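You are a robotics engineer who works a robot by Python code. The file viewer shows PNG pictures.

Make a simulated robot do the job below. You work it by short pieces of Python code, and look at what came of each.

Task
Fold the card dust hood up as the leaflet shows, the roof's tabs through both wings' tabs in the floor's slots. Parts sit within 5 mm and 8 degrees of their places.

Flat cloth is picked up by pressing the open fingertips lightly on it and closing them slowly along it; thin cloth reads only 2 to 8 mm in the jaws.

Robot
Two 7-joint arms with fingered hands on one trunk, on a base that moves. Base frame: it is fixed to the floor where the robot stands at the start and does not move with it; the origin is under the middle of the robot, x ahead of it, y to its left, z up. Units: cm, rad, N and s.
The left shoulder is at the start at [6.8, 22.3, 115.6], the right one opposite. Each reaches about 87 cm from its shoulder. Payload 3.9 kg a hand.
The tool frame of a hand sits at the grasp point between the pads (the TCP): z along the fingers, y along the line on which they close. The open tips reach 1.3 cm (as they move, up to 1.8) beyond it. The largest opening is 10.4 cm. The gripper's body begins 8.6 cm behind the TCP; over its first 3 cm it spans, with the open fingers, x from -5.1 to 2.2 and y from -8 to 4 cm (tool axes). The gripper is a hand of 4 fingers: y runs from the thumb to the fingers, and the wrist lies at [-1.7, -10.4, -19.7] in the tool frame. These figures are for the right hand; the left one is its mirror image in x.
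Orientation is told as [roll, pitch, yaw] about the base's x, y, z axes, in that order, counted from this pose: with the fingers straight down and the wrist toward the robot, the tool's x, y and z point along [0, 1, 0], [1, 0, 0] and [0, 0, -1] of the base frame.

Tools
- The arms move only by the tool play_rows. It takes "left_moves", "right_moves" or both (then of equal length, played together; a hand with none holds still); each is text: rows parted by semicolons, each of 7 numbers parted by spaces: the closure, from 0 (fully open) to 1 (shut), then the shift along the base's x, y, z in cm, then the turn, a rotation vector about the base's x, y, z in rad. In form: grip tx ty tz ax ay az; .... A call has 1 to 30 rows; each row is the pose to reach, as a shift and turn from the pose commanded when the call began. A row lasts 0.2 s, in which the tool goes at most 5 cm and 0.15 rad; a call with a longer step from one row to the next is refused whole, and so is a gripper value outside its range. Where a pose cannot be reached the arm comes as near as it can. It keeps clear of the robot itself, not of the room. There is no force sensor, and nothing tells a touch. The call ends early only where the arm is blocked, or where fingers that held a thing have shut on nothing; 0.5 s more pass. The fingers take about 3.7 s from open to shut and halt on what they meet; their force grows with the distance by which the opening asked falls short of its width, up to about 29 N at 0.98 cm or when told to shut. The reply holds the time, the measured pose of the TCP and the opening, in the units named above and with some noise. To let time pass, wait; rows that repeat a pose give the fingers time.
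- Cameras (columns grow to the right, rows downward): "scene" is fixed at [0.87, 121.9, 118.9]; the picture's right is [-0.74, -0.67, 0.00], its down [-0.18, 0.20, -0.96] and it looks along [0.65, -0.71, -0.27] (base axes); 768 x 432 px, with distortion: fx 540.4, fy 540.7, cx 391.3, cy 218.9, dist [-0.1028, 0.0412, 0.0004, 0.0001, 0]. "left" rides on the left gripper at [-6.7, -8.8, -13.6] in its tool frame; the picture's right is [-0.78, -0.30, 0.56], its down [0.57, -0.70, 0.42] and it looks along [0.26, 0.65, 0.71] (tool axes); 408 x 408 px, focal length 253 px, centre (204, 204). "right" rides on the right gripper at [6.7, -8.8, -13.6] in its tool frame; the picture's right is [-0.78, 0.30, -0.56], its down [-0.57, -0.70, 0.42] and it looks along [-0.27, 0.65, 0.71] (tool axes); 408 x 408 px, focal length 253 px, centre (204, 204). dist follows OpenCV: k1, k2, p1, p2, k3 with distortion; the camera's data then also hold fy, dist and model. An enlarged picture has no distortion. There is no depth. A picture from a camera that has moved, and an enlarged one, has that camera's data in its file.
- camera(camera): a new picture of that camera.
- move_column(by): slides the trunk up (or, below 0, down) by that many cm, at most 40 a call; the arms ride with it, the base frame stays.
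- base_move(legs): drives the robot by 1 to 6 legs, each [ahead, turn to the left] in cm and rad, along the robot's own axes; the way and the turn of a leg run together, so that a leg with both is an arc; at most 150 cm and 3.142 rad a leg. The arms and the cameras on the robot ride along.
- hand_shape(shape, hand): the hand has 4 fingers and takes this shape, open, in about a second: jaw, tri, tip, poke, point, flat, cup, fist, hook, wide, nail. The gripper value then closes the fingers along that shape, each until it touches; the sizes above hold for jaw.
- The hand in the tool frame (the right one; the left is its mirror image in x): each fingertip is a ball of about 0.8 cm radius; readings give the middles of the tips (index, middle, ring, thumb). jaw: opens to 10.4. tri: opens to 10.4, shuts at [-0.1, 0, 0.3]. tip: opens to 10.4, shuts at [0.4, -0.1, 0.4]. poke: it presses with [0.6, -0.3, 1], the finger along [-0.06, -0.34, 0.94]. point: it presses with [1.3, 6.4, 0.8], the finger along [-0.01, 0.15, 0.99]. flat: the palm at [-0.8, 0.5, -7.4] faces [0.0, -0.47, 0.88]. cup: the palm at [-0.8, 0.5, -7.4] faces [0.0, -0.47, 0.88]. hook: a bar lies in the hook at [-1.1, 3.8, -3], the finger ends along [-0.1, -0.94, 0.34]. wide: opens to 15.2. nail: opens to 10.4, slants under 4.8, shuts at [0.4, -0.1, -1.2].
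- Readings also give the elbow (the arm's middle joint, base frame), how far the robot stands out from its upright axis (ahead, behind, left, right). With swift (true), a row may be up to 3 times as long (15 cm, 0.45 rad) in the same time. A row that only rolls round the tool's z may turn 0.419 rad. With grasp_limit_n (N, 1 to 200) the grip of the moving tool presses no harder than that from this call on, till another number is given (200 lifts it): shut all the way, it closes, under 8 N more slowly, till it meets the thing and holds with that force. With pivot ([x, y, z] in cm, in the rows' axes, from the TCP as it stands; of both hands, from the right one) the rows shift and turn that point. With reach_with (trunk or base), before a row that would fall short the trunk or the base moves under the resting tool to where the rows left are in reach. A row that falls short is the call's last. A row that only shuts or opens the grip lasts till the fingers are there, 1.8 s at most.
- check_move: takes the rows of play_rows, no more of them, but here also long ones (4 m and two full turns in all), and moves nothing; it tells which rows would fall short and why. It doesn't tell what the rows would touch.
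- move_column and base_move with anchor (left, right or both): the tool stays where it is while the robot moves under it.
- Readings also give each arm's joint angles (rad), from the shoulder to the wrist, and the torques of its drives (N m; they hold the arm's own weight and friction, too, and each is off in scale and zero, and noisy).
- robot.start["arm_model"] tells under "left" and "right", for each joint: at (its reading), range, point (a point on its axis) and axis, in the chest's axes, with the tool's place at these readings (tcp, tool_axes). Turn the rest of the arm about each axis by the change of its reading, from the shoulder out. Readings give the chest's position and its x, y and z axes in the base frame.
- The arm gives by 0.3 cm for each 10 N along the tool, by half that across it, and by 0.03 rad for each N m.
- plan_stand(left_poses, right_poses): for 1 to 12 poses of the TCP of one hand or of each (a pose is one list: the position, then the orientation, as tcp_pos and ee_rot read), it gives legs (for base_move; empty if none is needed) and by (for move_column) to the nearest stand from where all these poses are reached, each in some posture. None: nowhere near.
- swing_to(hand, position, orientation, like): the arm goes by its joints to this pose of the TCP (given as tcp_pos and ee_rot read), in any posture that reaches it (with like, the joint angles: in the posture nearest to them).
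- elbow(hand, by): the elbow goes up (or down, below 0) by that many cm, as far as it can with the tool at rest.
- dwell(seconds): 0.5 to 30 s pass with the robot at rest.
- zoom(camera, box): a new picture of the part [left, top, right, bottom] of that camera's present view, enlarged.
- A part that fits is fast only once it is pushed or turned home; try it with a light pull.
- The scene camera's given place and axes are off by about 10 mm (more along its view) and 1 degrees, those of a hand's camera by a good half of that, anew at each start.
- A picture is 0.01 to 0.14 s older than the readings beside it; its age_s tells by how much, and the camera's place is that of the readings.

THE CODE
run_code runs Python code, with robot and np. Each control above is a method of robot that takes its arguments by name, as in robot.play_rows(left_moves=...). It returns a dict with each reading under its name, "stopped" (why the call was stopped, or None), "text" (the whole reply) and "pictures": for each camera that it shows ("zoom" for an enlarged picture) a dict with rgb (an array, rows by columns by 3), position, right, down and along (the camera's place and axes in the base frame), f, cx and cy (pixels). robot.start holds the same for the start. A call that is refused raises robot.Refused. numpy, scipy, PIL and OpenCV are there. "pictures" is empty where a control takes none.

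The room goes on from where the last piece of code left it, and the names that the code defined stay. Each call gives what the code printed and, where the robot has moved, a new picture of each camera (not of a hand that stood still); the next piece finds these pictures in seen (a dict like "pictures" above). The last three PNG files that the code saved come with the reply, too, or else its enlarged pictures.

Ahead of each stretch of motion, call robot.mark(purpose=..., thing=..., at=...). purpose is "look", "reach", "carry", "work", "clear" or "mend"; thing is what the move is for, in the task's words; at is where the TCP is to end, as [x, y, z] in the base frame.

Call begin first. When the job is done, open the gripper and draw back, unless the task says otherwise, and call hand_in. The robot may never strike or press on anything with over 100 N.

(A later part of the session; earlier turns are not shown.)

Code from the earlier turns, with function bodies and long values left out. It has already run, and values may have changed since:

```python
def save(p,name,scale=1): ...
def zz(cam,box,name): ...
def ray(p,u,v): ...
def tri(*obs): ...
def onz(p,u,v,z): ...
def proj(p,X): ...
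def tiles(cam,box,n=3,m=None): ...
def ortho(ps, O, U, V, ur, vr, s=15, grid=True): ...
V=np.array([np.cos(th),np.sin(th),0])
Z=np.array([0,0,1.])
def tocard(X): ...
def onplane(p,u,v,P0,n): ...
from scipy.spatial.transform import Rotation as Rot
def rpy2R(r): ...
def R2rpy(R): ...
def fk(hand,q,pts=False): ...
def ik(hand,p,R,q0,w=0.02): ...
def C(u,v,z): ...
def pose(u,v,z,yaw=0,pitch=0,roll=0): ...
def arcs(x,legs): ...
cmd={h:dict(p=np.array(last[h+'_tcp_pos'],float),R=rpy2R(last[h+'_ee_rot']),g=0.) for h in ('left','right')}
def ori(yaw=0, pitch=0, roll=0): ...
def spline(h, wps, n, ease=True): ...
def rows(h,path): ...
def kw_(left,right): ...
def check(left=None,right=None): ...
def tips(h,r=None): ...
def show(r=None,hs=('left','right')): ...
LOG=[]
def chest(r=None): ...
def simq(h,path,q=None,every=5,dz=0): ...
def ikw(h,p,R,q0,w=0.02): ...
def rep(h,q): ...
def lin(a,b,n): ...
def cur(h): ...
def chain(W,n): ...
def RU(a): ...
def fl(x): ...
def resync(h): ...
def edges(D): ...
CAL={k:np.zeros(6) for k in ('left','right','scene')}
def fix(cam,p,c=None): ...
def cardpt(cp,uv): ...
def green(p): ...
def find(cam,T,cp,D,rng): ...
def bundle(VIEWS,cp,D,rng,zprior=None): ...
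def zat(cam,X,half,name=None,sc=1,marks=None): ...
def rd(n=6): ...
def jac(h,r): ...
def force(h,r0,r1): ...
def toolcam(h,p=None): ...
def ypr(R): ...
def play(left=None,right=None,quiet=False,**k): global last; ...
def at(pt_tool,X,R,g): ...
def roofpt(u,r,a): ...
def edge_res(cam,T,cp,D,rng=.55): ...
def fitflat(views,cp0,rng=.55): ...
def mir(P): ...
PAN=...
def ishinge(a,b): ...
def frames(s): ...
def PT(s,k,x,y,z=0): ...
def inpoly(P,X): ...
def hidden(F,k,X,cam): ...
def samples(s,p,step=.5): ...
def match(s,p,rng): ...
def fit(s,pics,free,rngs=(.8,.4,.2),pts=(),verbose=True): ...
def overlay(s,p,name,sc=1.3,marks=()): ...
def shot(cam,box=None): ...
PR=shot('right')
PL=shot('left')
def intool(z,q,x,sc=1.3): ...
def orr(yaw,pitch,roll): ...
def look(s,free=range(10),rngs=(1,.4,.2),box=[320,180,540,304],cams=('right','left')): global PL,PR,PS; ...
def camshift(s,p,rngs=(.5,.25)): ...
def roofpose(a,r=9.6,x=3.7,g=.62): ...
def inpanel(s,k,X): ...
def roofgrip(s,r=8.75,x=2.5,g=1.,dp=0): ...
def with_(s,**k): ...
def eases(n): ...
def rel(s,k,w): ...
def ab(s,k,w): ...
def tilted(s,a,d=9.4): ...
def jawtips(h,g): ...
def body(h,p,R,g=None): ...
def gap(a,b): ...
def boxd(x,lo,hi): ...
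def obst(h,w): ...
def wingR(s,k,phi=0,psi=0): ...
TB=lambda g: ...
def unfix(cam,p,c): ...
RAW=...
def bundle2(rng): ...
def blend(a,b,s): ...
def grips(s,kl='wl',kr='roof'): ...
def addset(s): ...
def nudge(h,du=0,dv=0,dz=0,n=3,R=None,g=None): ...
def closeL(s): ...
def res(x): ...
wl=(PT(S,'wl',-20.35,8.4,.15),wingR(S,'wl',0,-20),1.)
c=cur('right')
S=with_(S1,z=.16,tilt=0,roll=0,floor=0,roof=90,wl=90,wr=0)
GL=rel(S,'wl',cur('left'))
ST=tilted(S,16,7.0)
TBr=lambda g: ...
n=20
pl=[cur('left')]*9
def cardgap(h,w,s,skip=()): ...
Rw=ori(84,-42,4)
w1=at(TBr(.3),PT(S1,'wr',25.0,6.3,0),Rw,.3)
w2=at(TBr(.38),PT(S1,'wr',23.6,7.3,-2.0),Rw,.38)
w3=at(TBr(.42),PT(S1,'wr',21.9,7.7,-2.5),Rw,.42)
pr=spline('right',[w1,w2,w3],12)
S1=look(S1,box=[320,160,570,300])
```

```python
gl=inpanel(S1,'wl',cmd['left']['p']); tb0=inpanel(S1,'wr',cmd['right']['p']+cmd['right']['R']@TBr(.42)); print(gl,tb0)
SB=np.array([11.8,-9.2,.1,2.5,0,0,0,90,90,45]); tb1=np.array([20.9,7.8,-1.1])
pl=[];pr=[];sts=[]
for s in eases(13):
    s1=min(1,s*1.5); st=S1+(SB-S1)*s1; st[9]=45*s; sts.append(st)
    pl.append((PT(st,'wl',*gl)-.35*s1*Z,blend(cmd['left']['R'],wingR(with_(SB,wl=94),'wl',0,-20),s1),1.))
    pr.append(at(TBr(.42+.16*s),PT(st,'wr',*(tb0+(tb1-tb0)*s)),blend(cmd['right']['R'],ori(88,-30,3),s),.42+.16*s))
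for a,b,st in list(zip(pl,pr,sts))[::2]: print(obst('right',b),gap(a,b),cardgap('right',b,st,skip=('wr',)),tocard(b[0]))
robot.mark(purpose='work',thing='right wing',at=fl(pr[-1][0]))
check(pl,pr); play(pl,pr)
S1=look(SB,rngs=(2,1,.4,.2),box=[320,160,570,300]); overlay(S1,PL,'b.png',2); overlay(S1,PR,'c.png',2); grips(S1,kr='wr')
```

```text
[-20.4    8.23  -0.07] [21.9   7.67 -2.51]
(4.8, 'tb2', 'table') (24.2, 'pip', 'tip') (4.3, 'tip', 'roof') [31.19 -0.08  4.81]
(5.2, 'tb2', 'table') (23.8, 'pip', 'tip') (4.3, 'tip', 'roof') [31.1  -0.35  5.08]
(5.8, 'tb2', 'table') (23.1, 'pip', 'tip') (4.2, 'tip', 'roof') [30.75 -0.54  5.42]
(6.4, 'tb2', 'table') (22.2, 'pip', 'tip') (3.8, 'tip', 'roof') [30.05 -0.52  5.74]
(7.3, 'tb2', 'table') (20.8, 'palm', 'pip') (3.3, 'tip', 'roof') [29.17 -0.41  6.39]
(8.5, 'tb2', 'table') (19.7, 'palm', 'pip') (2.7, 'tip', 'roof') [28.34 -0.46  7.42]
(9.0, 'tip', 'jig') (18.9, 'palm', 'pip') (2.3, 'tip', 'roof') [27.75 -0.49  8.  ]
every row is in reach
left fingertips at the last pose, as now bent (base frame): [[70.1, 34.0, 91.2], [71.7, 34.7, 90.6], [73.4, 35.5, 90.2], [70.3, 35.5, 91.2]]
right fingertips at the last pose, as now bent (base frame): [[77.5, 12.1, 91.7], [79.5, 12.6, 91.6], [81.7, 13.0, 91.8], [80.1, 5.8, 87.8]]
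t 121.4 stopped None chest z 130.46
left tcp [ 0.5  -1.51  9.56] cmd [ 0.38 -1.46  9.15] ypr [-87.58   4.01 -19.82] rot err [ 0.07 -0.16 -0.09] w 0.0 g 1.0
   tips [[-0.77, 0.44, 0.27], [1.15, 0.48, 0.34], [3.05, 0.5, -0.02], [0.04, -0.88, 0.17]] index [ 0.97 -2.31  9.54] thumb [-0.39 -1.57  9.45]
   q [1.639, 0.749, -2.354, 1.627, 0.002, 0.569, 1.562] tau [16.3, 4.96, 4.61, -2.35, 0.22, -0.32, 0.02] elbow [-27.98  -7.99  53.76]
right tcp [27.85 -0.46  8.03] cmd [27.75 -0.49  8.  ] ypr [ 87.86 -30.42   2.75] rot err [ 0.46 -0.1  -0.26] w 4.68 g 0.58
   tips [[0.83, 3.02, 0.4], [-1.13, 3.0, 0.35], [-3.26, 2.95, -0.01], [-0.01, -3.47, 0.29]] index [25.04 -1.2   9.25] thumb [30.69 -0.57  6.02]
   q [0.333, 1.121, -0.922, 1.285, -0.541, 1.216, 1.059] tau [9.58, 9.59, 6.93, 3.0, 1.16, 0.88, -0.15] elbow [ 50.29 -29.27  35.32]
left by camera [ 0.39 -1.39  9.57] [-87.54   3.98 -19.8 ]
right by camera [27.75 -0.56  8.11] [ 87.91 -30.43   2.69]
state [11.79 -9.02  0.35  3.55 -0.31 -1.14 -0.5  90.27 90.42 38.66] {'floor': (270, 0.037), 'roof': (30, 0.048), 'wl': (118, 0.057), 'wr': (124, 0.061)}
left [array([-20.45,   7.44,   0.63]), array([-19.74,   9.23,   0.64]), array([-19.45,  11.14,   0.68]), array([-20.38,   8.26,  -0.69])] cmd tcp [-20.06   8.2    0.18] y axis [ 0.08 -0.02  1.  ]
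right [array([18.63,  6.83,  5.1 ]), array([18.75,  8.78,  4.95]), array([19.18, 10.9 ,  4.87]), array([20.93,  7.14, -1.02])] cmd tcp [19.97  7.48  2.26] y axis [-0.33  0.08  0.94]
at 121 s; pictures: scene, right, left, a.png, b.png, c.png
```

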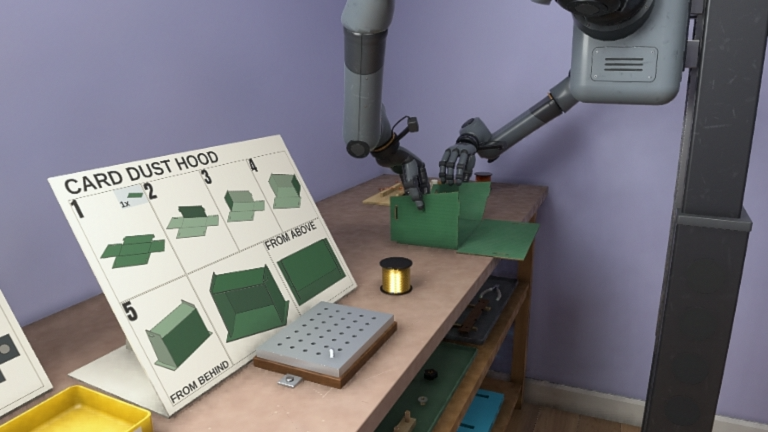

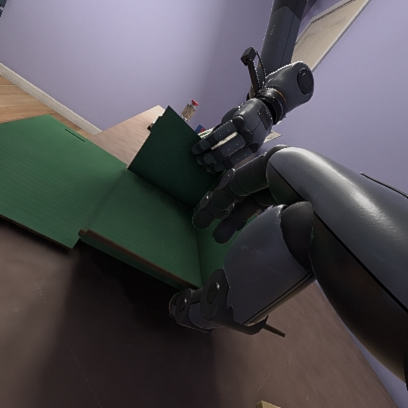

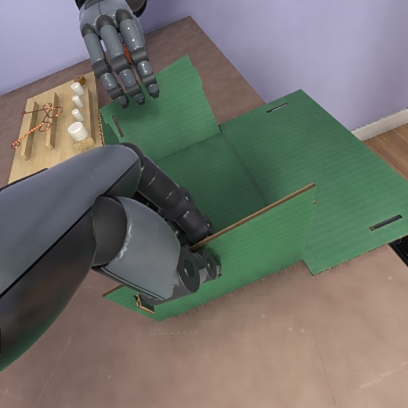

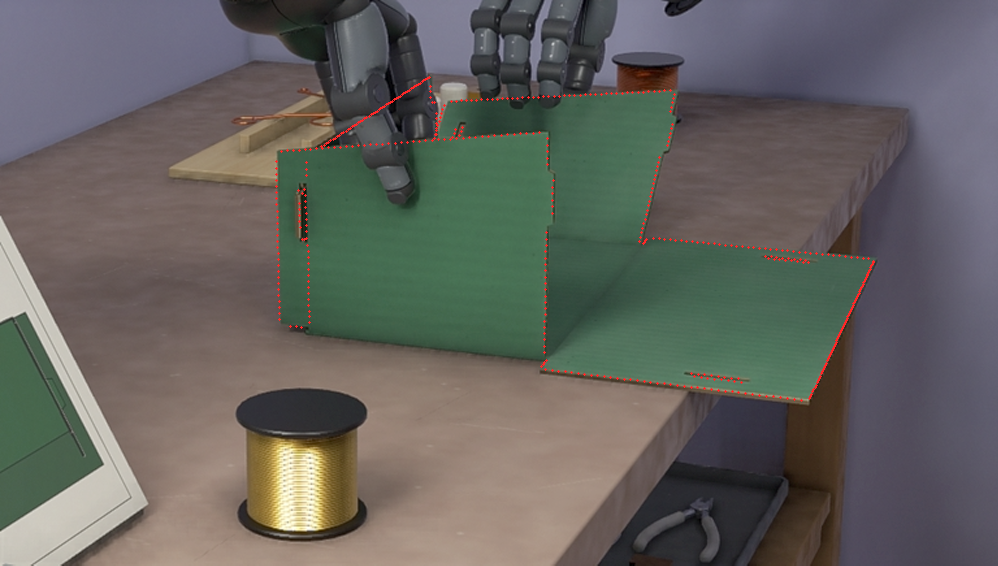

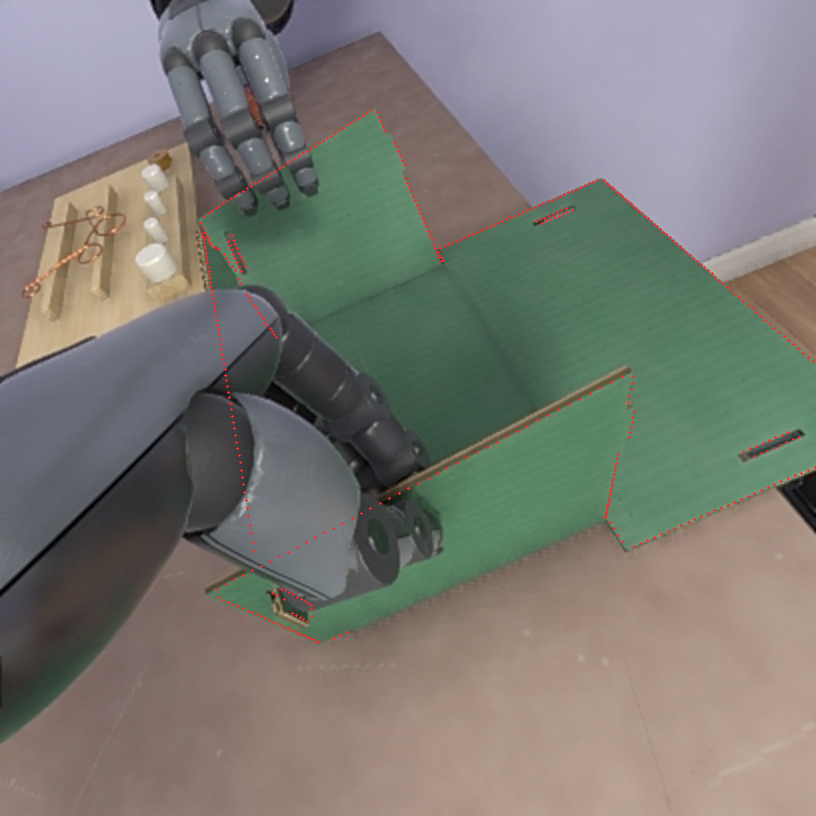

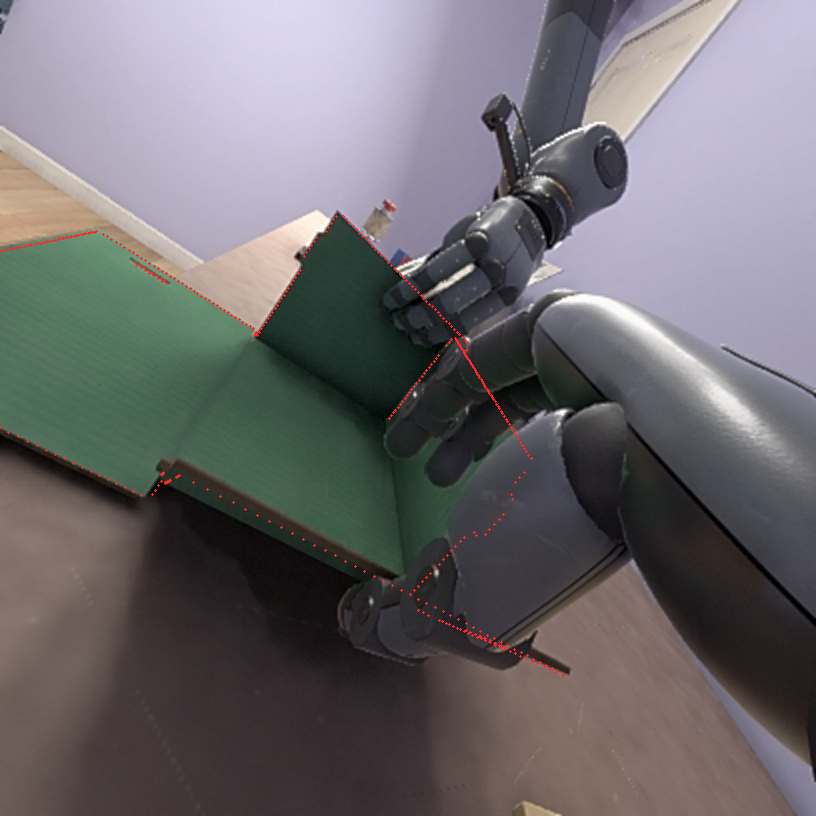

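```python
S=with_(S1,z=.12,tilt=0,roll=0,floor=0,roof=90,wl=90)
def foldstate(s0,s,u1=5,v1=3,yaw1=1.3,a1=90):
    m=min(1,s*1.25); m=m*(2-m)
    return with_(s0,u=s0[0]+(u1-s0[0])*s,v=s0[1]+(v1-s0[1])*m,yaw=s0[3]+(yaw1-s0[3])*s,tilt=a1*s,floor=a1*s,wr=90)
GL=rel(S,'wl',cur('left'))
P=[ab(foldstate(S,s),'wl',GL) for s in np.linspace(0,1,21)[1:]]; simq('left',P,every=4); print(min(obst('left',w) for w in P))
for psi in (-20,-8):
    w70=(PT(with_(S,wr=70),'wr',20.4,8.2,.2),wingR(with_(S,wr=70),'wr',0,psi),1); S9=with_(S,wr=90); w90=(PT(S9,'wr',20.4,8.2,.2),wingR(S9,'wr',0,psi),1); print(ypr(w90[1]))
    GRw=rel(S9,'wr',w90); Pr=chain([cur('right'),w70,w90],4)+[ab(foldstate(S,s),'wr',GRw) for s in np.linspace(0,1,21)[1:]]
    simq('right',Pr,every=4); check([cur('left')]*8+P,Pr)
```

```text
left 3 [ 1.72  0.89 -2.35  1.84 -0.13  0.25  1.49] err 0.00 elbow [-30.75  -9.77  56.4 ] wrist [-9.88  2.5  31.55]
left 7 [ 1.72  1.   -2.37  2.04 -0.31 -0.12  1.42] err 0.00 elbow [-33.45 -11.52  57.16] wrist [-10.73  -3.65  32.28]
left 11 [ 1.64  1.04 -2.42  2.19 -0.54 -0.55  1.34] err 0.00 elbow [-35.12 -12.21  55.2 ] wrist [-11.74 -11.04  29.87]
left 15 [ 1.44  0.97 -2.48  2.21 -0.78 -1.01  1.23] err 0.00 elbow [-35.15 -11.68  49.83] wrist [-12.94 -18.71  24.54]
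left 19 [ 1.18  0.82 -2.5   2.04 -1.01 -1.41  1.11] err 0.00 elbow [-33.82 -12.06  41.89] wrist [-14.32 -25.07  16.83]
(6.3, 'cam', 'table')
[93.55 -0.   20.  ]
right 3 [ 0.66  1.   -1.14  1.11 -0.73  1.43  1.38] err 0.00 elbow [ 47.27 -21.36  36.43] wrist [40.68  9.3  22.27]
right 7 [ 0.81  1.05 -1.24  1.34 -1.    1.24  1.77] err 0.00 elbow [ 47.4  -19.33  39.69] wrist [31.98  8.76 27.42]
right 11 [ 0.75  1.19 -1.16  1.59 -1.1   0.97  1.73] err 0.00 elbow [ 50.02 -22.07  41.71] wrist [31.26  4.63 31.18]
right 15 [ 0.64  1.33 -1.1   1.84 -1.23  0.65  1.69] err 0.00 elbow [ 52.18 -25.63  43.24] wrist [30.42 -1.72 31.9 ]
right 19 [ 0.52  1.42 -1.12  2.04 -1.48  0.26  1.71] err 0.00 elbow [ 53.46 -28.74  44.23] wrist [29.42 -9.31 29.51]
right 23 [-0.03  1.27 -0.68  2.15 -2.21  0.15  1.97] err 0.00 elbow [ 53.06 -36.55  37.97] wrist [ 28.23 -17.2   24.25]
right 27 [-0.33  1.04 -0.61  2.07 -2.52 -0.15  1.75] err 0.00 elbow [ 49.8  -43.81  32.78] wrist [ 26.86 -23.81  16.62]
every row is in reach
left fingertips at the last pose, as now bent (base frame): [[64.5, 39.0, 89.7], [65.2, 39.1, 91.4], [65.5, 39.2, 93.3], [64.2, 40.2, 90.4]]
right fingertips at the last pose, as now bent (base frame): [[69.8, 21.5, 89.4], [70.4, 21.7, 91.3], [70.7, 21.8, 93.4], [72.0, 15.4, 90.3]]
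[93.55 -0.    8.  ]
right 3 [ 0.53  1.12 -1.04  1.32 -0.73  1.22  1.28] err 0.00 elbow [ 49.85 -24.94  37.29] wrist [41.37  5.43 23.52]
right 7 [ 0.73  1.16 -1.17  1.53 -1.08  1.05  1.72] err 0.00 elbow [ 49.71 -22.13  40.65] wrist [32.22  4.87 28.75]
right 11 [ 0.65  1.28 -1.1   1.75 -1.17  0.77  1.66] err 0.00 elbow [ 51.65 -24.88  42.34] wrist [31.48  0.51 31.24]
right 15 [ 0.52  1.38 -1.06  1.95 -1.31  0.43  1.6 ] err 0.00 elbow [ 53.12 -28.08  43.46] wrist [30.61 -5.65 30.69]
right 19 [ 0.3   1.4  -0.96  2.08 -1.76  0.12  1.77] err 0.00 elbow [ 53.77 -31.47  42.39] wrist [ 29.55 -12.68  27.14]
right 23 [-0.17  1.18 -0.66  2.09 -2.16 -0.07  1.64] err 0.00 elbow [ 52.04 -39.62  35.69] wrist [ 28.31 -19.68  20.95]
right 27 [-0.26  1.02 -0.76  1.94 -2.43 -0.45  1.5 ] err 0.00 elbow [ 49.46 -42.64  31.92] wrist [ 26.89 -25.14  12.72]
every row is in reach
left fingertips at the last pose, as now bent (base frame): [[64.5, 39.0, 89.7], [65.2, 39.1, 91.4], [65.5, 39.2, 93.3], [64.2, 40.2, 90.4]]
right fingertips at the last pose, as now bent (base frame): [[70.0, 21.6, 89.4], [70.2, 21.7, 91.4], [70.1, 21.6, 93.6], [72.0, 15.4, 90.3]]
at 121 s; pictures: scene
```

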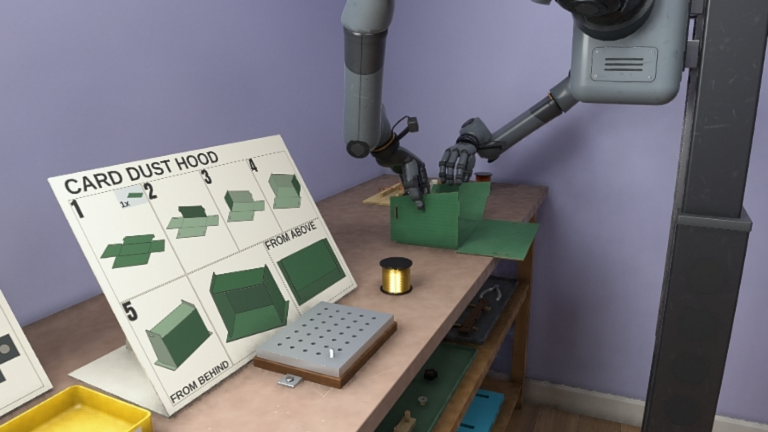

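```python
S=with_(S1,tilt=0,floor=0,roof=90,wl=90,z=.25,roll=-.6)
tb0=inpanel(with_(S,wr=40),'wr',cmd['right']['p']+cmd['right']['R']@TBr(.58)); tb1=np.array([20.3,8.1,-.9])
Rf=wingR(with_(S,wr=70),'wr',0,-20); pr=[]
for s in eases(12):
    st=with_(S,wr=40+30*min(1,s*1.15)); g=.58+.28*s
    pr.append(at(TBr(g),PT(st,'wr',*(tb0+(tb1-tb0)*s)),blend(cmd['right']['R'],Rf,s),g))
print([obst('right',w) for w in pr[::3]],cardgap('right',pr[-1],S,skip=('wr',)))
robot.mark(purpose='work',thing='right wing',at=fl(pr[-1][0]))
pr+=[(pr[-1][0],pr[-1][1],1.)]*2
check(None,pr); play(None,pr,grasp_limit_n=200)
S1=look(with_(S,wr=70),box=[320,160,570,300]); overlay(S1,PL,'b.png',2); overlay(S1,PR,'c.png',2); grips(S1,kr='wr')
```

```text
[(9.0, 'tip', 'jig'), (9.4, 'tip', 'jig'), (9.9, 'tip', 'jig'), (10.1, 'flange2', 'jig')] (1.6, 'pip', 'roof')
every row is in reach
right fingertips at the last pose, as now bent (base frame): [[77.1, 14.2, 92.6], [78.8, 15.1, 91.9], [80.8, 15.9, 91.6], [80.0, 8.8, 90.2]]
t 125.1 stopped None chest z 130.46
left tcp [ 0.52 -1.51  9.47] cmd [ 0.38 -1.46  9.15] ypr [-87.69   4.13 -20.34] rot err [ 0.01  0.36 -0.17] w 0.0 g 1.0
   tips [[-0.68, 0.58, 0.32], [1.15, 0.48, 0.34], [3.03, 0.31, 0.01], [0.04, -0.88, 0.17]] index [ 1.12 -2.23  9.36] thumb [-0.37 -1.56  9.36]
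   q [1.639, 0.742, -2.356, 1.616, 0.005, 0.585, 1.567] tau [16.07, 4.24, 4.13, -2.0, 0.02, 0.05, -0.04] elbow [-27.58  -8.23  53.47]
right tcp [24.91  0.13  9.45] cmd [24.84 -0.    9.59] ypr [ 93.59 -19.94  19.82] rot err [ 0.56  0.03 -0.01] w 0.57 g 1.0
   tips [[0.73, 0.77, 0.28], [-1.17, 0.89, 0.19], [-2.96, 0.91, -0.06], [-0.01, -0.51, 0.2]] index [24.23 -0.69  9.7 ] thumb [25.33  0.1   9.1 ]
   q [0.665, 1.005, -1.138, 1.124, -0.733, 1.426, 1.391] tau [13.56, 7.78, 6.82, 2.23, 1.19, 0.57, -0.04] elbow [ 47.52 -20.99  36.77]
left by camera [ 0.6  -1.41  9.56] [-87.73   4.   -20.35]
right by camera [24.82  0.18  9.56] [ 93.66 -19.95  19.82]
state [12.2  -8.54  0.2   5.62 -0.22 -0.44 -0.48 90.21 90.22 75.5 ] {'floor': (298, 0.02), 'roof': (30, 0.031), 'wl': (116, 0.025), 'wr': (131, 0.044)}
left [array([-20.36,   7.42,   0.72]), array([-19.72,   9.14,   0.67]), array([-19.4 ,  11.03,   0.59]), array([-20.37,   8.23,  -0.7 ])] cmd tcp [-20.06   8.17  -0.04] y axis [ 0.07 -0.06  1.  ]
right [array([20.67,  6.65,  0.71]), array([20.14,  8.48,  0.83]), array([19.8 , 10.25,  0.83]), array([20.37,  7.34, -0.57])] cmd tcp [20.63  7.23 -0.08] y axis [0.1  0.03 0.99]
at 125 s; pictures: scene, right, a.png, b.png, c.png
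```

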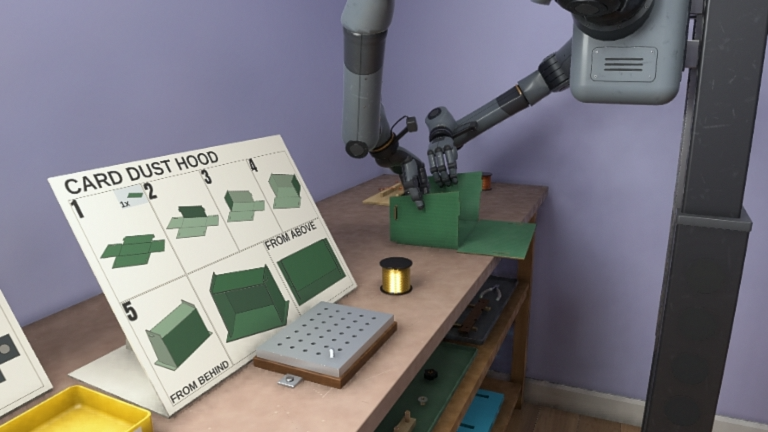

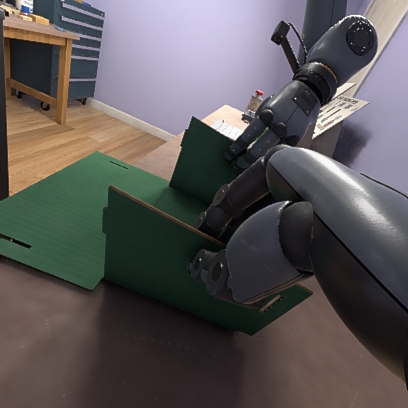

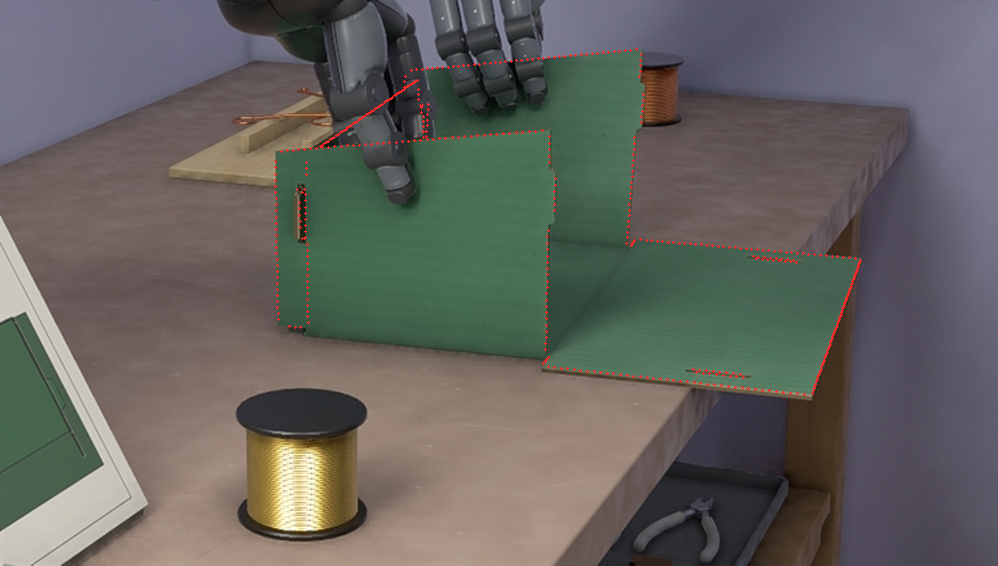

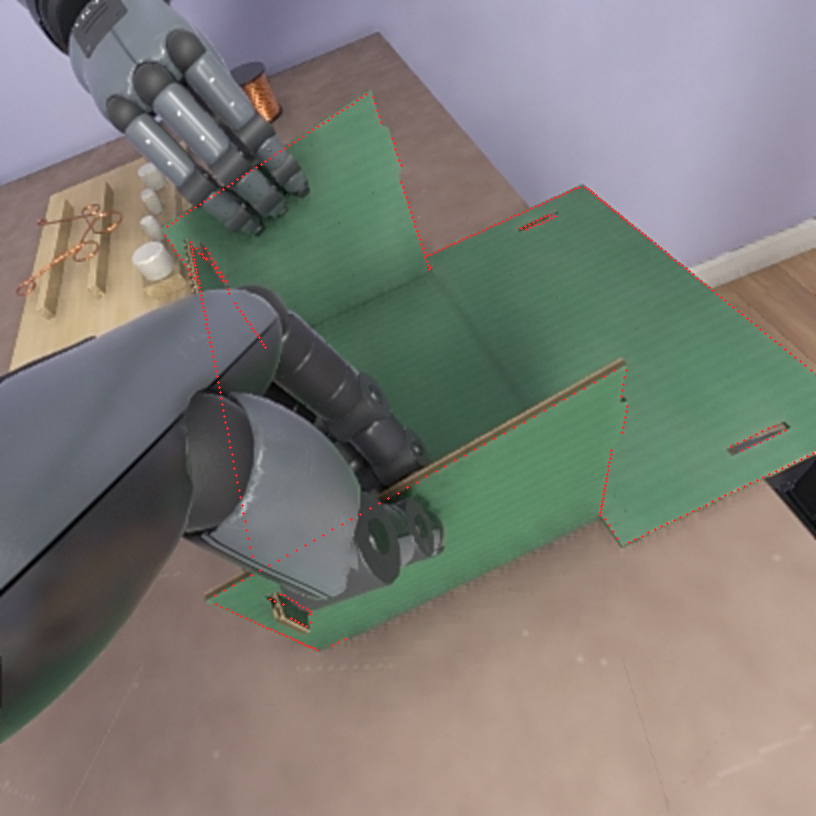

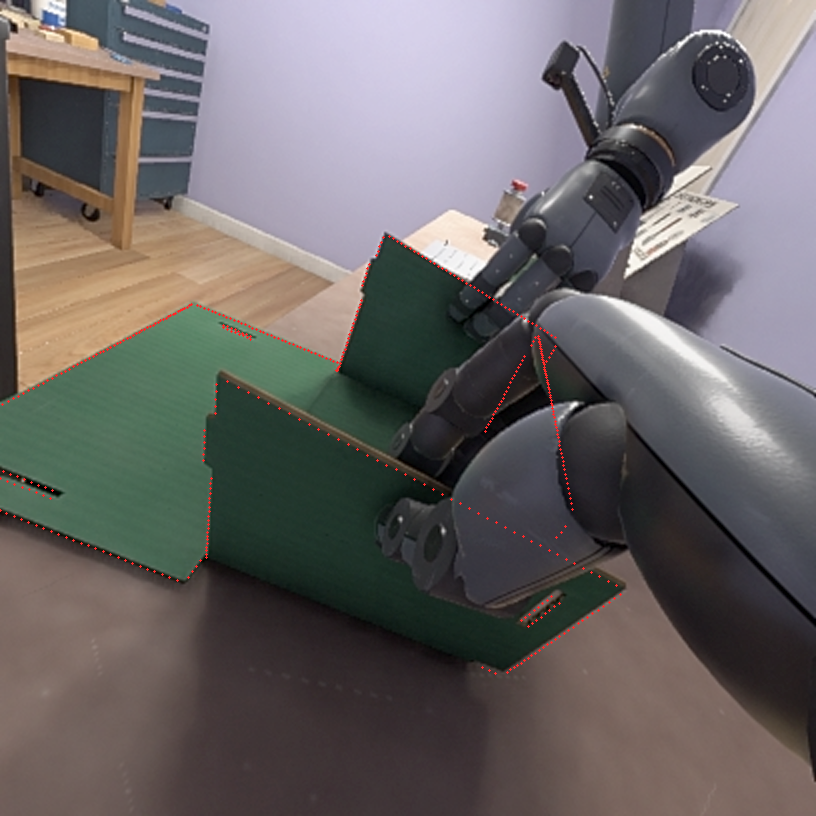

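```python
addset(S1)
S=with_(S1,tilt=0,floor=0,roof=90,wl=90); gr=inpanel(S,'wr',cmd['right']['p']); gr1=gr+[-.35,0,0]
pr=[(PT(with_(S,wr=S[9]+(84-S[9])*s),'wr',*(gr+(gr1-gr)*s)),blend(cmd['right']['R'],wingR(with_(S,wr=84),'wr',0,-20),s),1.) for s in eases(7)]
robot.mark(purpose='work',thing='right wing',at=fl(PT(with_(S,wr=90),'wr',*gr1)))
play(None,pr)
S1=look(with_(S,wr=84),box=[320,160,570,300]); grips(S1,kr='wr')
z2=zat('right',PT(S1,'wr',18,14,0),34,'c.png',2)
```

```text
t 126.9 stopped None chest z 130.47
left tcp [ 0.5  -1.51  9.46] cmd [ 0.38 -1.46  9.15] ypr [-87.69   4.13 -20.34] rot err [ 0.01  0.36 -0.17] w 0.0 g 1.0
   tips [[-0.68, 0.58, 0.32], [1.15, 0.48, 0.34], [3.03, 0.31, 0.01], [0.04, -0.88, 0.17]] index [ 1.1  -2.24  9.35] thumb [-0.39 -1.57  9.35]
   q [1.639, 0.74, -2.356, 1.614, 0.005, 0.585, 1.569] tau [16.52, 4.8, 4.13, -1.69, 0.03, 0.07, -0.04] elbow [-27.58  -8.23  53.47]
right tcp [23.32 -0.17  9.67] cmd [23.42 -0.14  9.49] ypr [95.48 -5.96 19.88] rot err [ 0.41  0.04 -0.15] w 0.55 g 1.0
   tips [[0.73, 0.77, 0.28], [-1.12, 0.79, 0.21], [-3.03, 0.79, 0.07], [-0.01, -0.56, 0.11]] index [22.63 -1.02  9.73] thumb [23.87 -0.15  9.51]
   q [0.77, 1.045, -1.211, 1.276, -0.92, 1.306, 1.616] tau [13.0, 7.51, 6.55, 1.94, 0.74, 0.49, -0.11] elbow [ 47.42 -19.89  39.26]
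left by camera [ 0.58 -1.4   9.56] [-87.75   4.   -20.36]
right by camera [23.36  0.    9.7 ] [95.62 -5.88 19.76]
state [12.12 -8.56  0.09  5.58 -0.18 -0.01 -0.4  90.28 90.19 84.61] {'floor': (310, 0.015), 'roof': (31, 0.035), 'wl': (119, 0.031), 'wr': (128, 0.04)}
left [array([-20.39,   7.43,   0.71]), array([-19.75,   9.15,   0.67]), array([-19.42,  11.04,   0.58]), array([-20.38,   8.24,  -0.71])] cmd tcp [-20.08   8.18  -0.03] y axis [ 0.07 -0.06  1.  ]
right [array([20.67,  6.62,  0.66]), array([20.12,  8.38,  0.68]), array([19.61, 10.23,  0.69]), array([20.57,  7.37, -0.67])] cmd tcp [20.48  7.25 -0.17] y axis [ 0.01 -0.    1.  ]
at 127 s; pictures: scene, right, a.png, c.png
```

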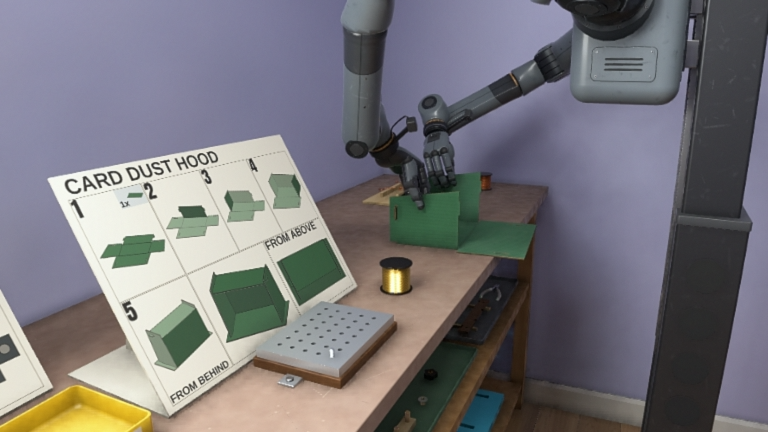

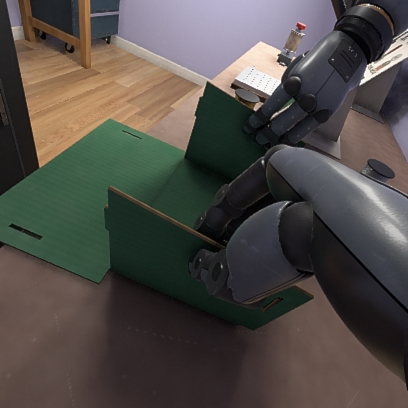

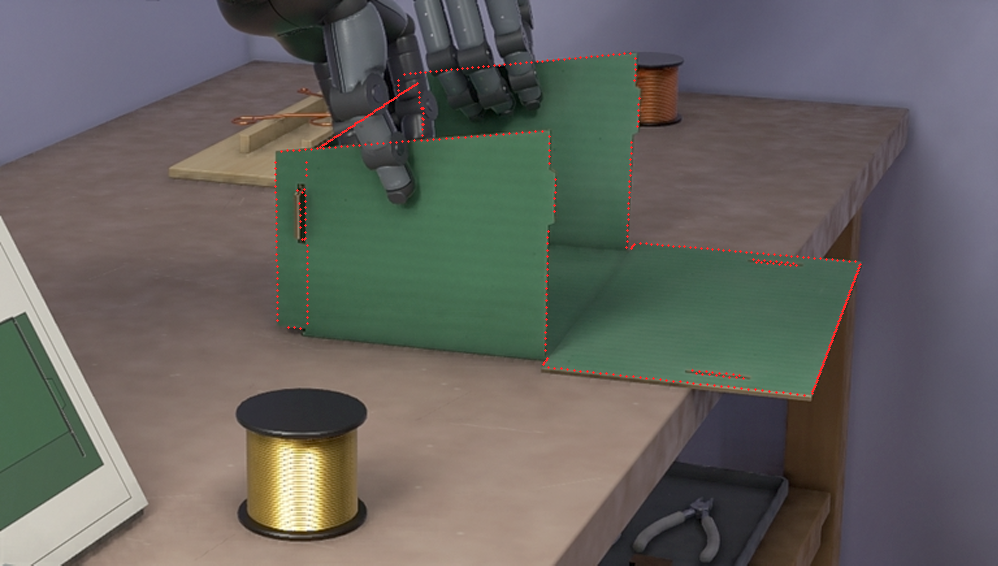

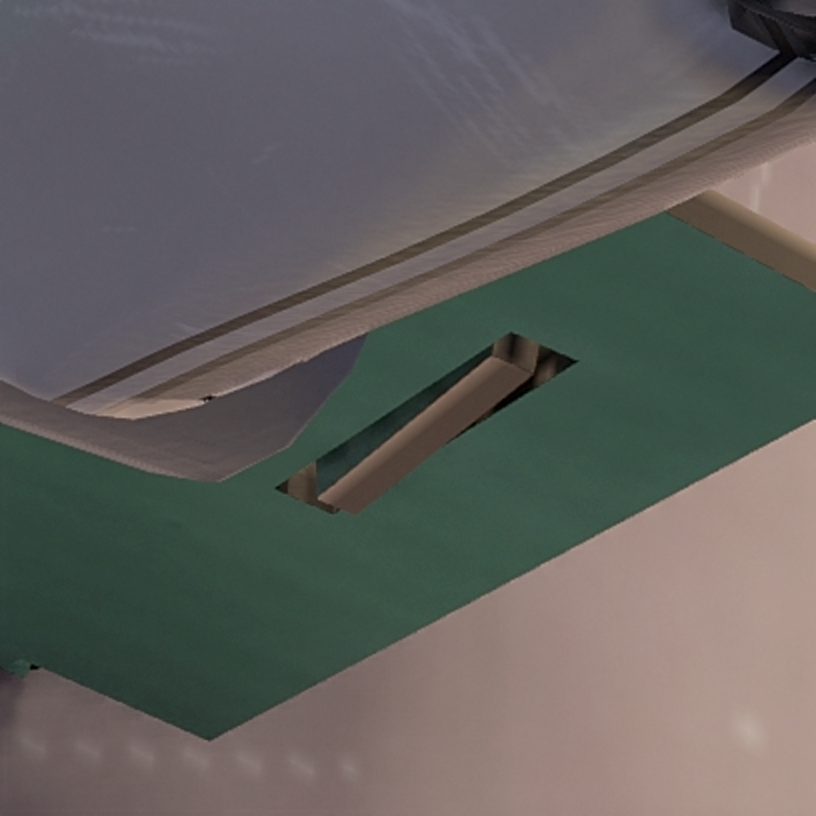

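```python
ex=frames(S1)['back'][0][:,0]; c=cur('right'); R9=wingR(with_(S1,wr=90),'wr',0,-20)
pr=lin(c,(c[0]-1.45*ex+.03*Z,R9,1.),5); pr+=[pr[-1]]*2
play(None,pr,quiet=True); print(force('left',LOG[-2],LOG[-1]),force('right',LOG[-2],LOG[-1]))
S1=look(with_(S1,wr=90),box=[320,160,570,300])
c=cur('right'); play(None,lin(c,(c[0]+.8*ex,R9,1.),3),quiet=True); print(force('left',LOG[-3],LOG[-1]),force('right',LOG[-3],LOG[-1]))
S1=look(S1,box=[320,160,570,300]); grips(S1,kr='wr')
z2=zat('right',PT(S1,'wr',18,14,0),34,'c.png',2); z1=zat('left',PT(S1,'wl',-18,14,0),34,'b.png',2)
```

```text
left by camera [ 0.58 -1.41  9.55] [-87.78   4.07 -20.31]
right by camera [22.21 -0.21  9.78] [95.63 -0.14 19.79]
[-2.03  0.12  0.33] [ 6.76 -0.5   4.26]
state [12.01 -8.61  0.15  5.51 -0.25  0.05 -0.5  90.45 90.46 90.56] {'floor': (311, 0.041), 'roof': (36, 0.044), 'wl': (118, 0.018), 'wr': (118, 0.058)}
left by camera [ 0.57 -1.41  9.56] [-87.78   3.97 -20.35]
right by camera [22.67 -0.19  9.78] [95.86 -0.39 19.77]
[ 0.4  -0.31  0.  ] [-1.36 -0.24 -0.24]
state [12.09 -8.6   0.11  5.41 -0.27  0.01 -0.55 90.33 90.23 88.51] {'floor': (313, 0.021), 'roof': (36, 0.026), 'wl': (117, 0.024), 'wr': (123, 0.041)}
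left [array([-20.38,   7.42,   0.7 ]), array([-19.74,   9.14,   0.66]), array([-19.42,  11.02,   0.57]), array([-20.37,   8.23,  -0.72])] cmd tcp [-20.08   8.16  -0.02] y axis [ 0.07 -0.06  1.  ]
right [array([20.71,  6.56,  0.63]), array([20.12,  8.31,  0.71]), array([19.62, 10.15,  0.72]), array([20.65,  7.2 , -0.62])] cmd tcp [20.46  7.3  -0.18] y axis [-0.02 -0.01  1.  ]
at 129 s; pictures: scene, right, a.png, c.png, b.png
```

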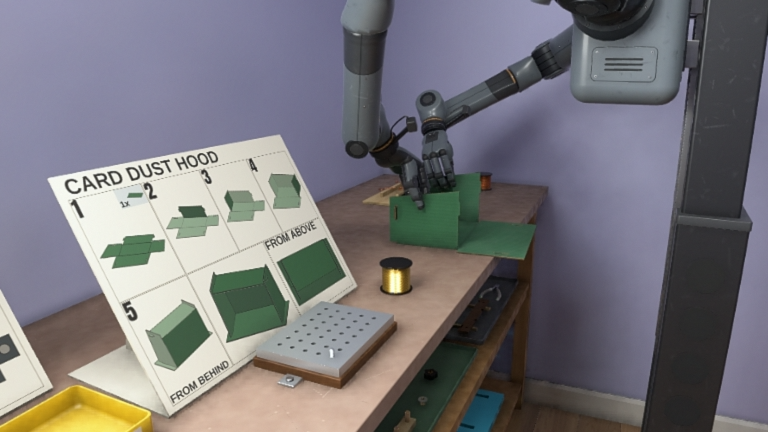

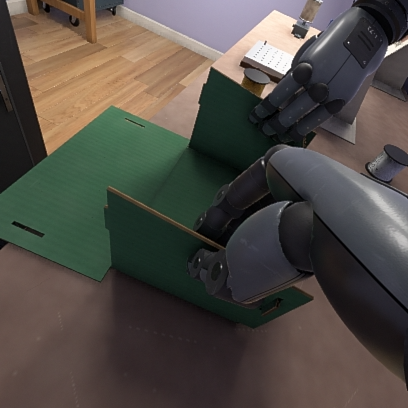

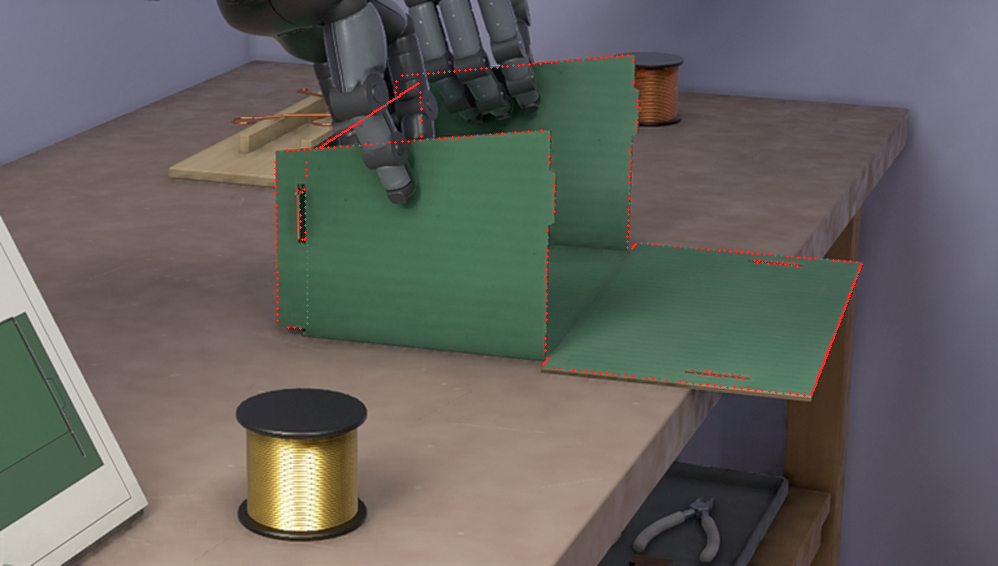

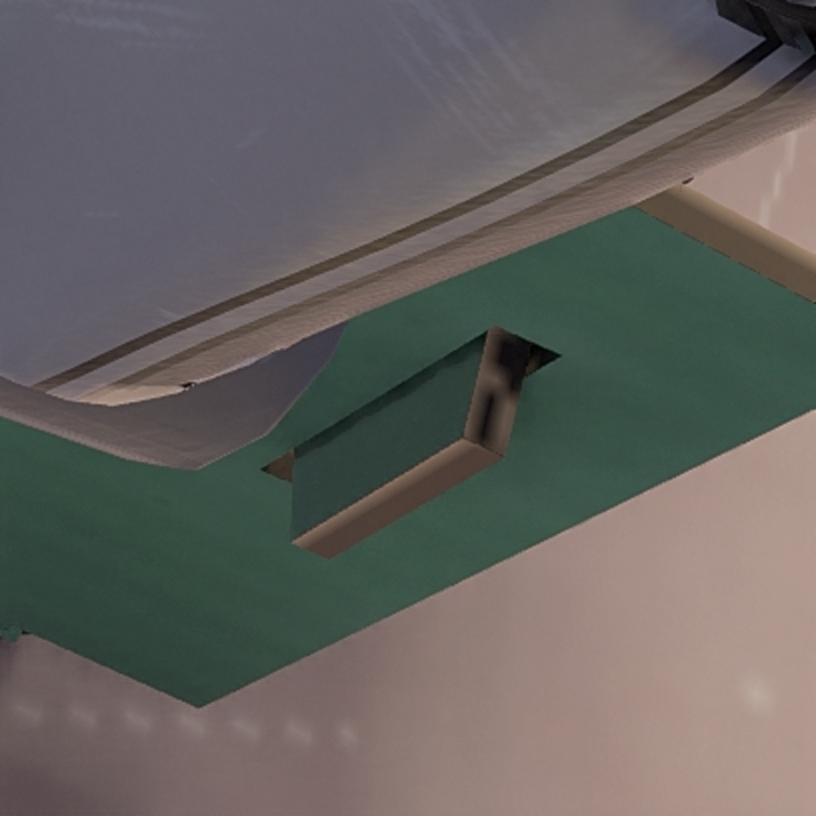

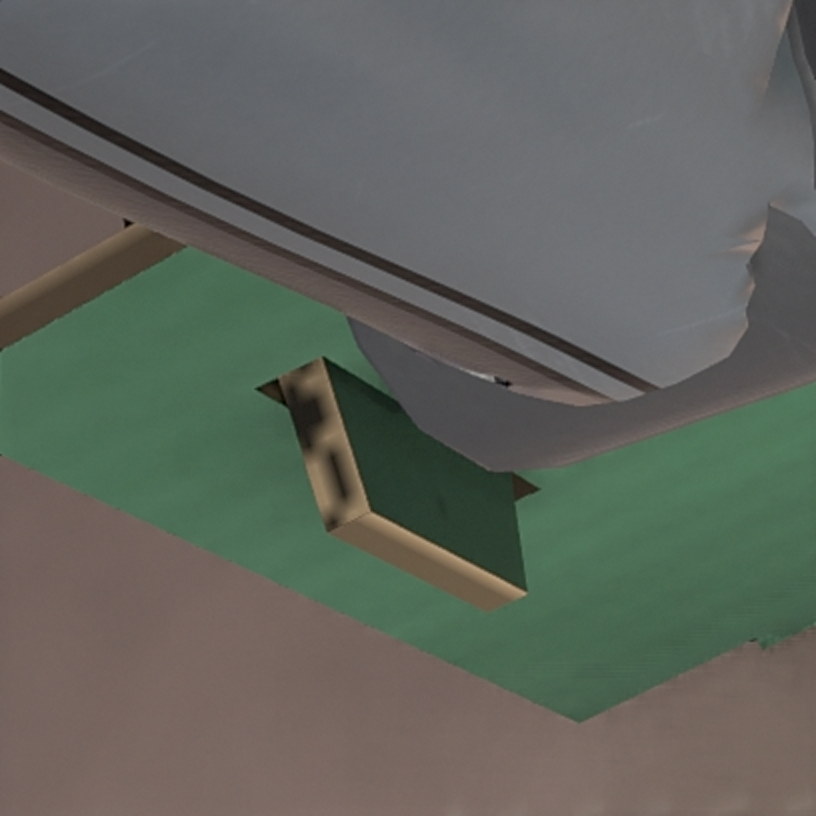

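```python
addset(S1)
c=cur('right'); pr=[(c[0]-d*ex,R9,1.) for d in (.3,.65,.95,.95,.7,.45)]
play(None,pr,quiet=True)
S1=look(with_(S1,wr=90),box=[320,160,570,300]); grips(S1,kr='wr')
S=with_(S1,z=.12,tilt=0,roll=0,floor=0,roof=90,wl=90,wr=90)
c=cur('left'); GL=rel(S,'back',(c[0]+.33*Z,wingR(with_(S,wl=91,yaw=S[3]-1),'wl',0,-20),1.))
c=cur('right'); GRw=rel(S,'back',(c[0]+.22*Z,c[1],1.))
def pair(st,dz): 
    a=ab(st,'back',GL); b=ab(st,'back',GRw); return (a[0]+dz*Z,a[1],1.),(b[0]+dz*Z,b[1],1.)
sts=[foldstate(S,s,a1=80) for s in eases(24)]
PP=[pair(st,np.interp(st[4],[0,40,75],[.12,.12,-.1])) for st in sts]
pl=[p[0] for p in PP]; pr=[p[1] for p in PP]
print(min(obst('left',w) for w in pl),min(obst('right',w) for w in pr),gap(pl[-1],pr[-1]))
check(pl,pr)
robot.mark(purpose='work',thing='back',at=fl(pr[-1][0]))
play(pl[:13],pr[:13]); print(sts[12])
S1=look(sts[12],rngs=(1.5,.8,.4,.2),box=[300,150,550,290]); overlay(S1,PL,'b.png',2); overlay(S1,PR,'c.png',2); grips(S1,kr='wr')
```

```text
left by camera [ 0.56 -1.41  9.56] [-87.8    4.   -20.34]
right by camera [22.2  -0.19  9.74] [95.64 -0.26 19.89]
state [11.98 -8.64  0.15  5.38 -0.23  0.04 -0.52 90.42 90.52 90.38] {'floor': (311, 0.03), 'roof': (34, 0.04), 'wl': (117, 0.018), 'wr': (115, 0.04)}
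left [array([-20.34,   7.45,   0.74]), array([-19.7 ,   9.16,   0.7 ]), array([-19.38,  11.05,   0.61]), array([-20.32,   8.25,  -0.68])] cmd tcp [-20.03   8.19   0.03] y axis [ 0.06 -0.06  1.  ]
right [array([20.66,  6.65,  0.68]), array([20.07,  8.39,  0.78]), array([19.59, 10.27,  0.67]), array([20.56,  7.28, -0.57])] cmd tcp [20.41  7.34 -0.13] y axis [ 0.01 -0.    1.  ]
(9.4, 'cam', 'table') (8.4, 'cam', 'table') (11.1, 'palm', 'palm')
every row is in reach
left fingertips at the last pose, as now bent (base frame): [[65.6, 39.2, 91.1], [66.5, 39.4, 92.7], [67.1, 39.7, 94.5], [65.4, 40.6, 91.8]]
right fingertips at the last pose, as now bent (base frame): [[71.5, 19.4, 90.3], [72.3, 19.7, 91.9], [73.1, 19.9, 93.6], [72.1, 18.2, 90.9]]
t 133.8 stopped None chest z 130.51
left tcp [-2.6   0.54 12.72] cmd [-2.72  0.66 12.66] ypr [-86.77   1.49  23.89] rot err [-0.08  0.44  0.14] w 0.0 g 1.0
   tips [[-0.68, 0.58, 0.32], [1.15, 0.48, 0.34], [3.02, 0.51, 0.15], [-0.09, -0.89, 0.18]] index [-2.01  0.08 12.14] thumb [-3.5   0.48 12.54]
   q [1.6, 1.11, -2.299, 2.114, -0.403, -0.248, 1.286] tau [15.12, 3.22, 7.07, 0.65, -0.25, -0.4, -0.02] elbow [-36.74 -13.27  55.1 ]
right tcp [19.12  0.85 12.51] cmd [19.25  1.06 12.26] ypr [ 93.42  -0.52 -24.24] rot err [0.65 0.14 0.17] w 0.5 g 1.0
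   tips [[0.72, 0.71, 0.24], [-1.12, 0.79, 0.21], [-2.98, 0.82, 0.05], [0.1, -0.55, 0.11]] index [18.44  0.25 12.  ] thumb [19.67  0.84 12.36]
   q [0.564, 1.367, -1.089, 1.929, -1.276, 0.483, 1.616] tau [8.5, 7.41, 6.57, 3.93, 0.78, -0.2, -0.16] elbow [ 52.98 -27.37  43.41]
left by camera [-2.73  0.53 12.69] [-86.91   1.48  23.84]
right by camera [19.14  1.09 12.45] [ 93.4   -0.44 -24.23]
[ 8.11  1.9   0.12  3.12 44.33  0.   44.33 90.   90.   90.  ]
state [ 8.5  -1.05  1.41  0.43 40.41  0.19 40.37 88.97 88.33 91.75] {'floor': (59, 0.124), 'wl': (19, 0.203), 'wr': (14, 0.326), 'roof': (3, 0.151)}
left [array([-18.32,   7.82,   0.55]), array([-17.79,   9.56,   0.37]), array([-17.44,  11.41,   0.34]), array([-18.4 ,   8.39,  -0.93])] cmd tcp [-18.38   8.63  -0.03] y axis [0.08 0.02 1.  ]
right [array([18.12,  7.96,  0.85]), array([17.65,  9.73,  1.03]), array([17.29, 11.56,  1.15]), array([17.99,  8.64, -0.38])] cmd tcp [17.97  8.6   0.06] y axis [ 0.07 -0.04  1.  ]
at 134 s; pictures: scene, right, left, a.png, b.png, c.png
```

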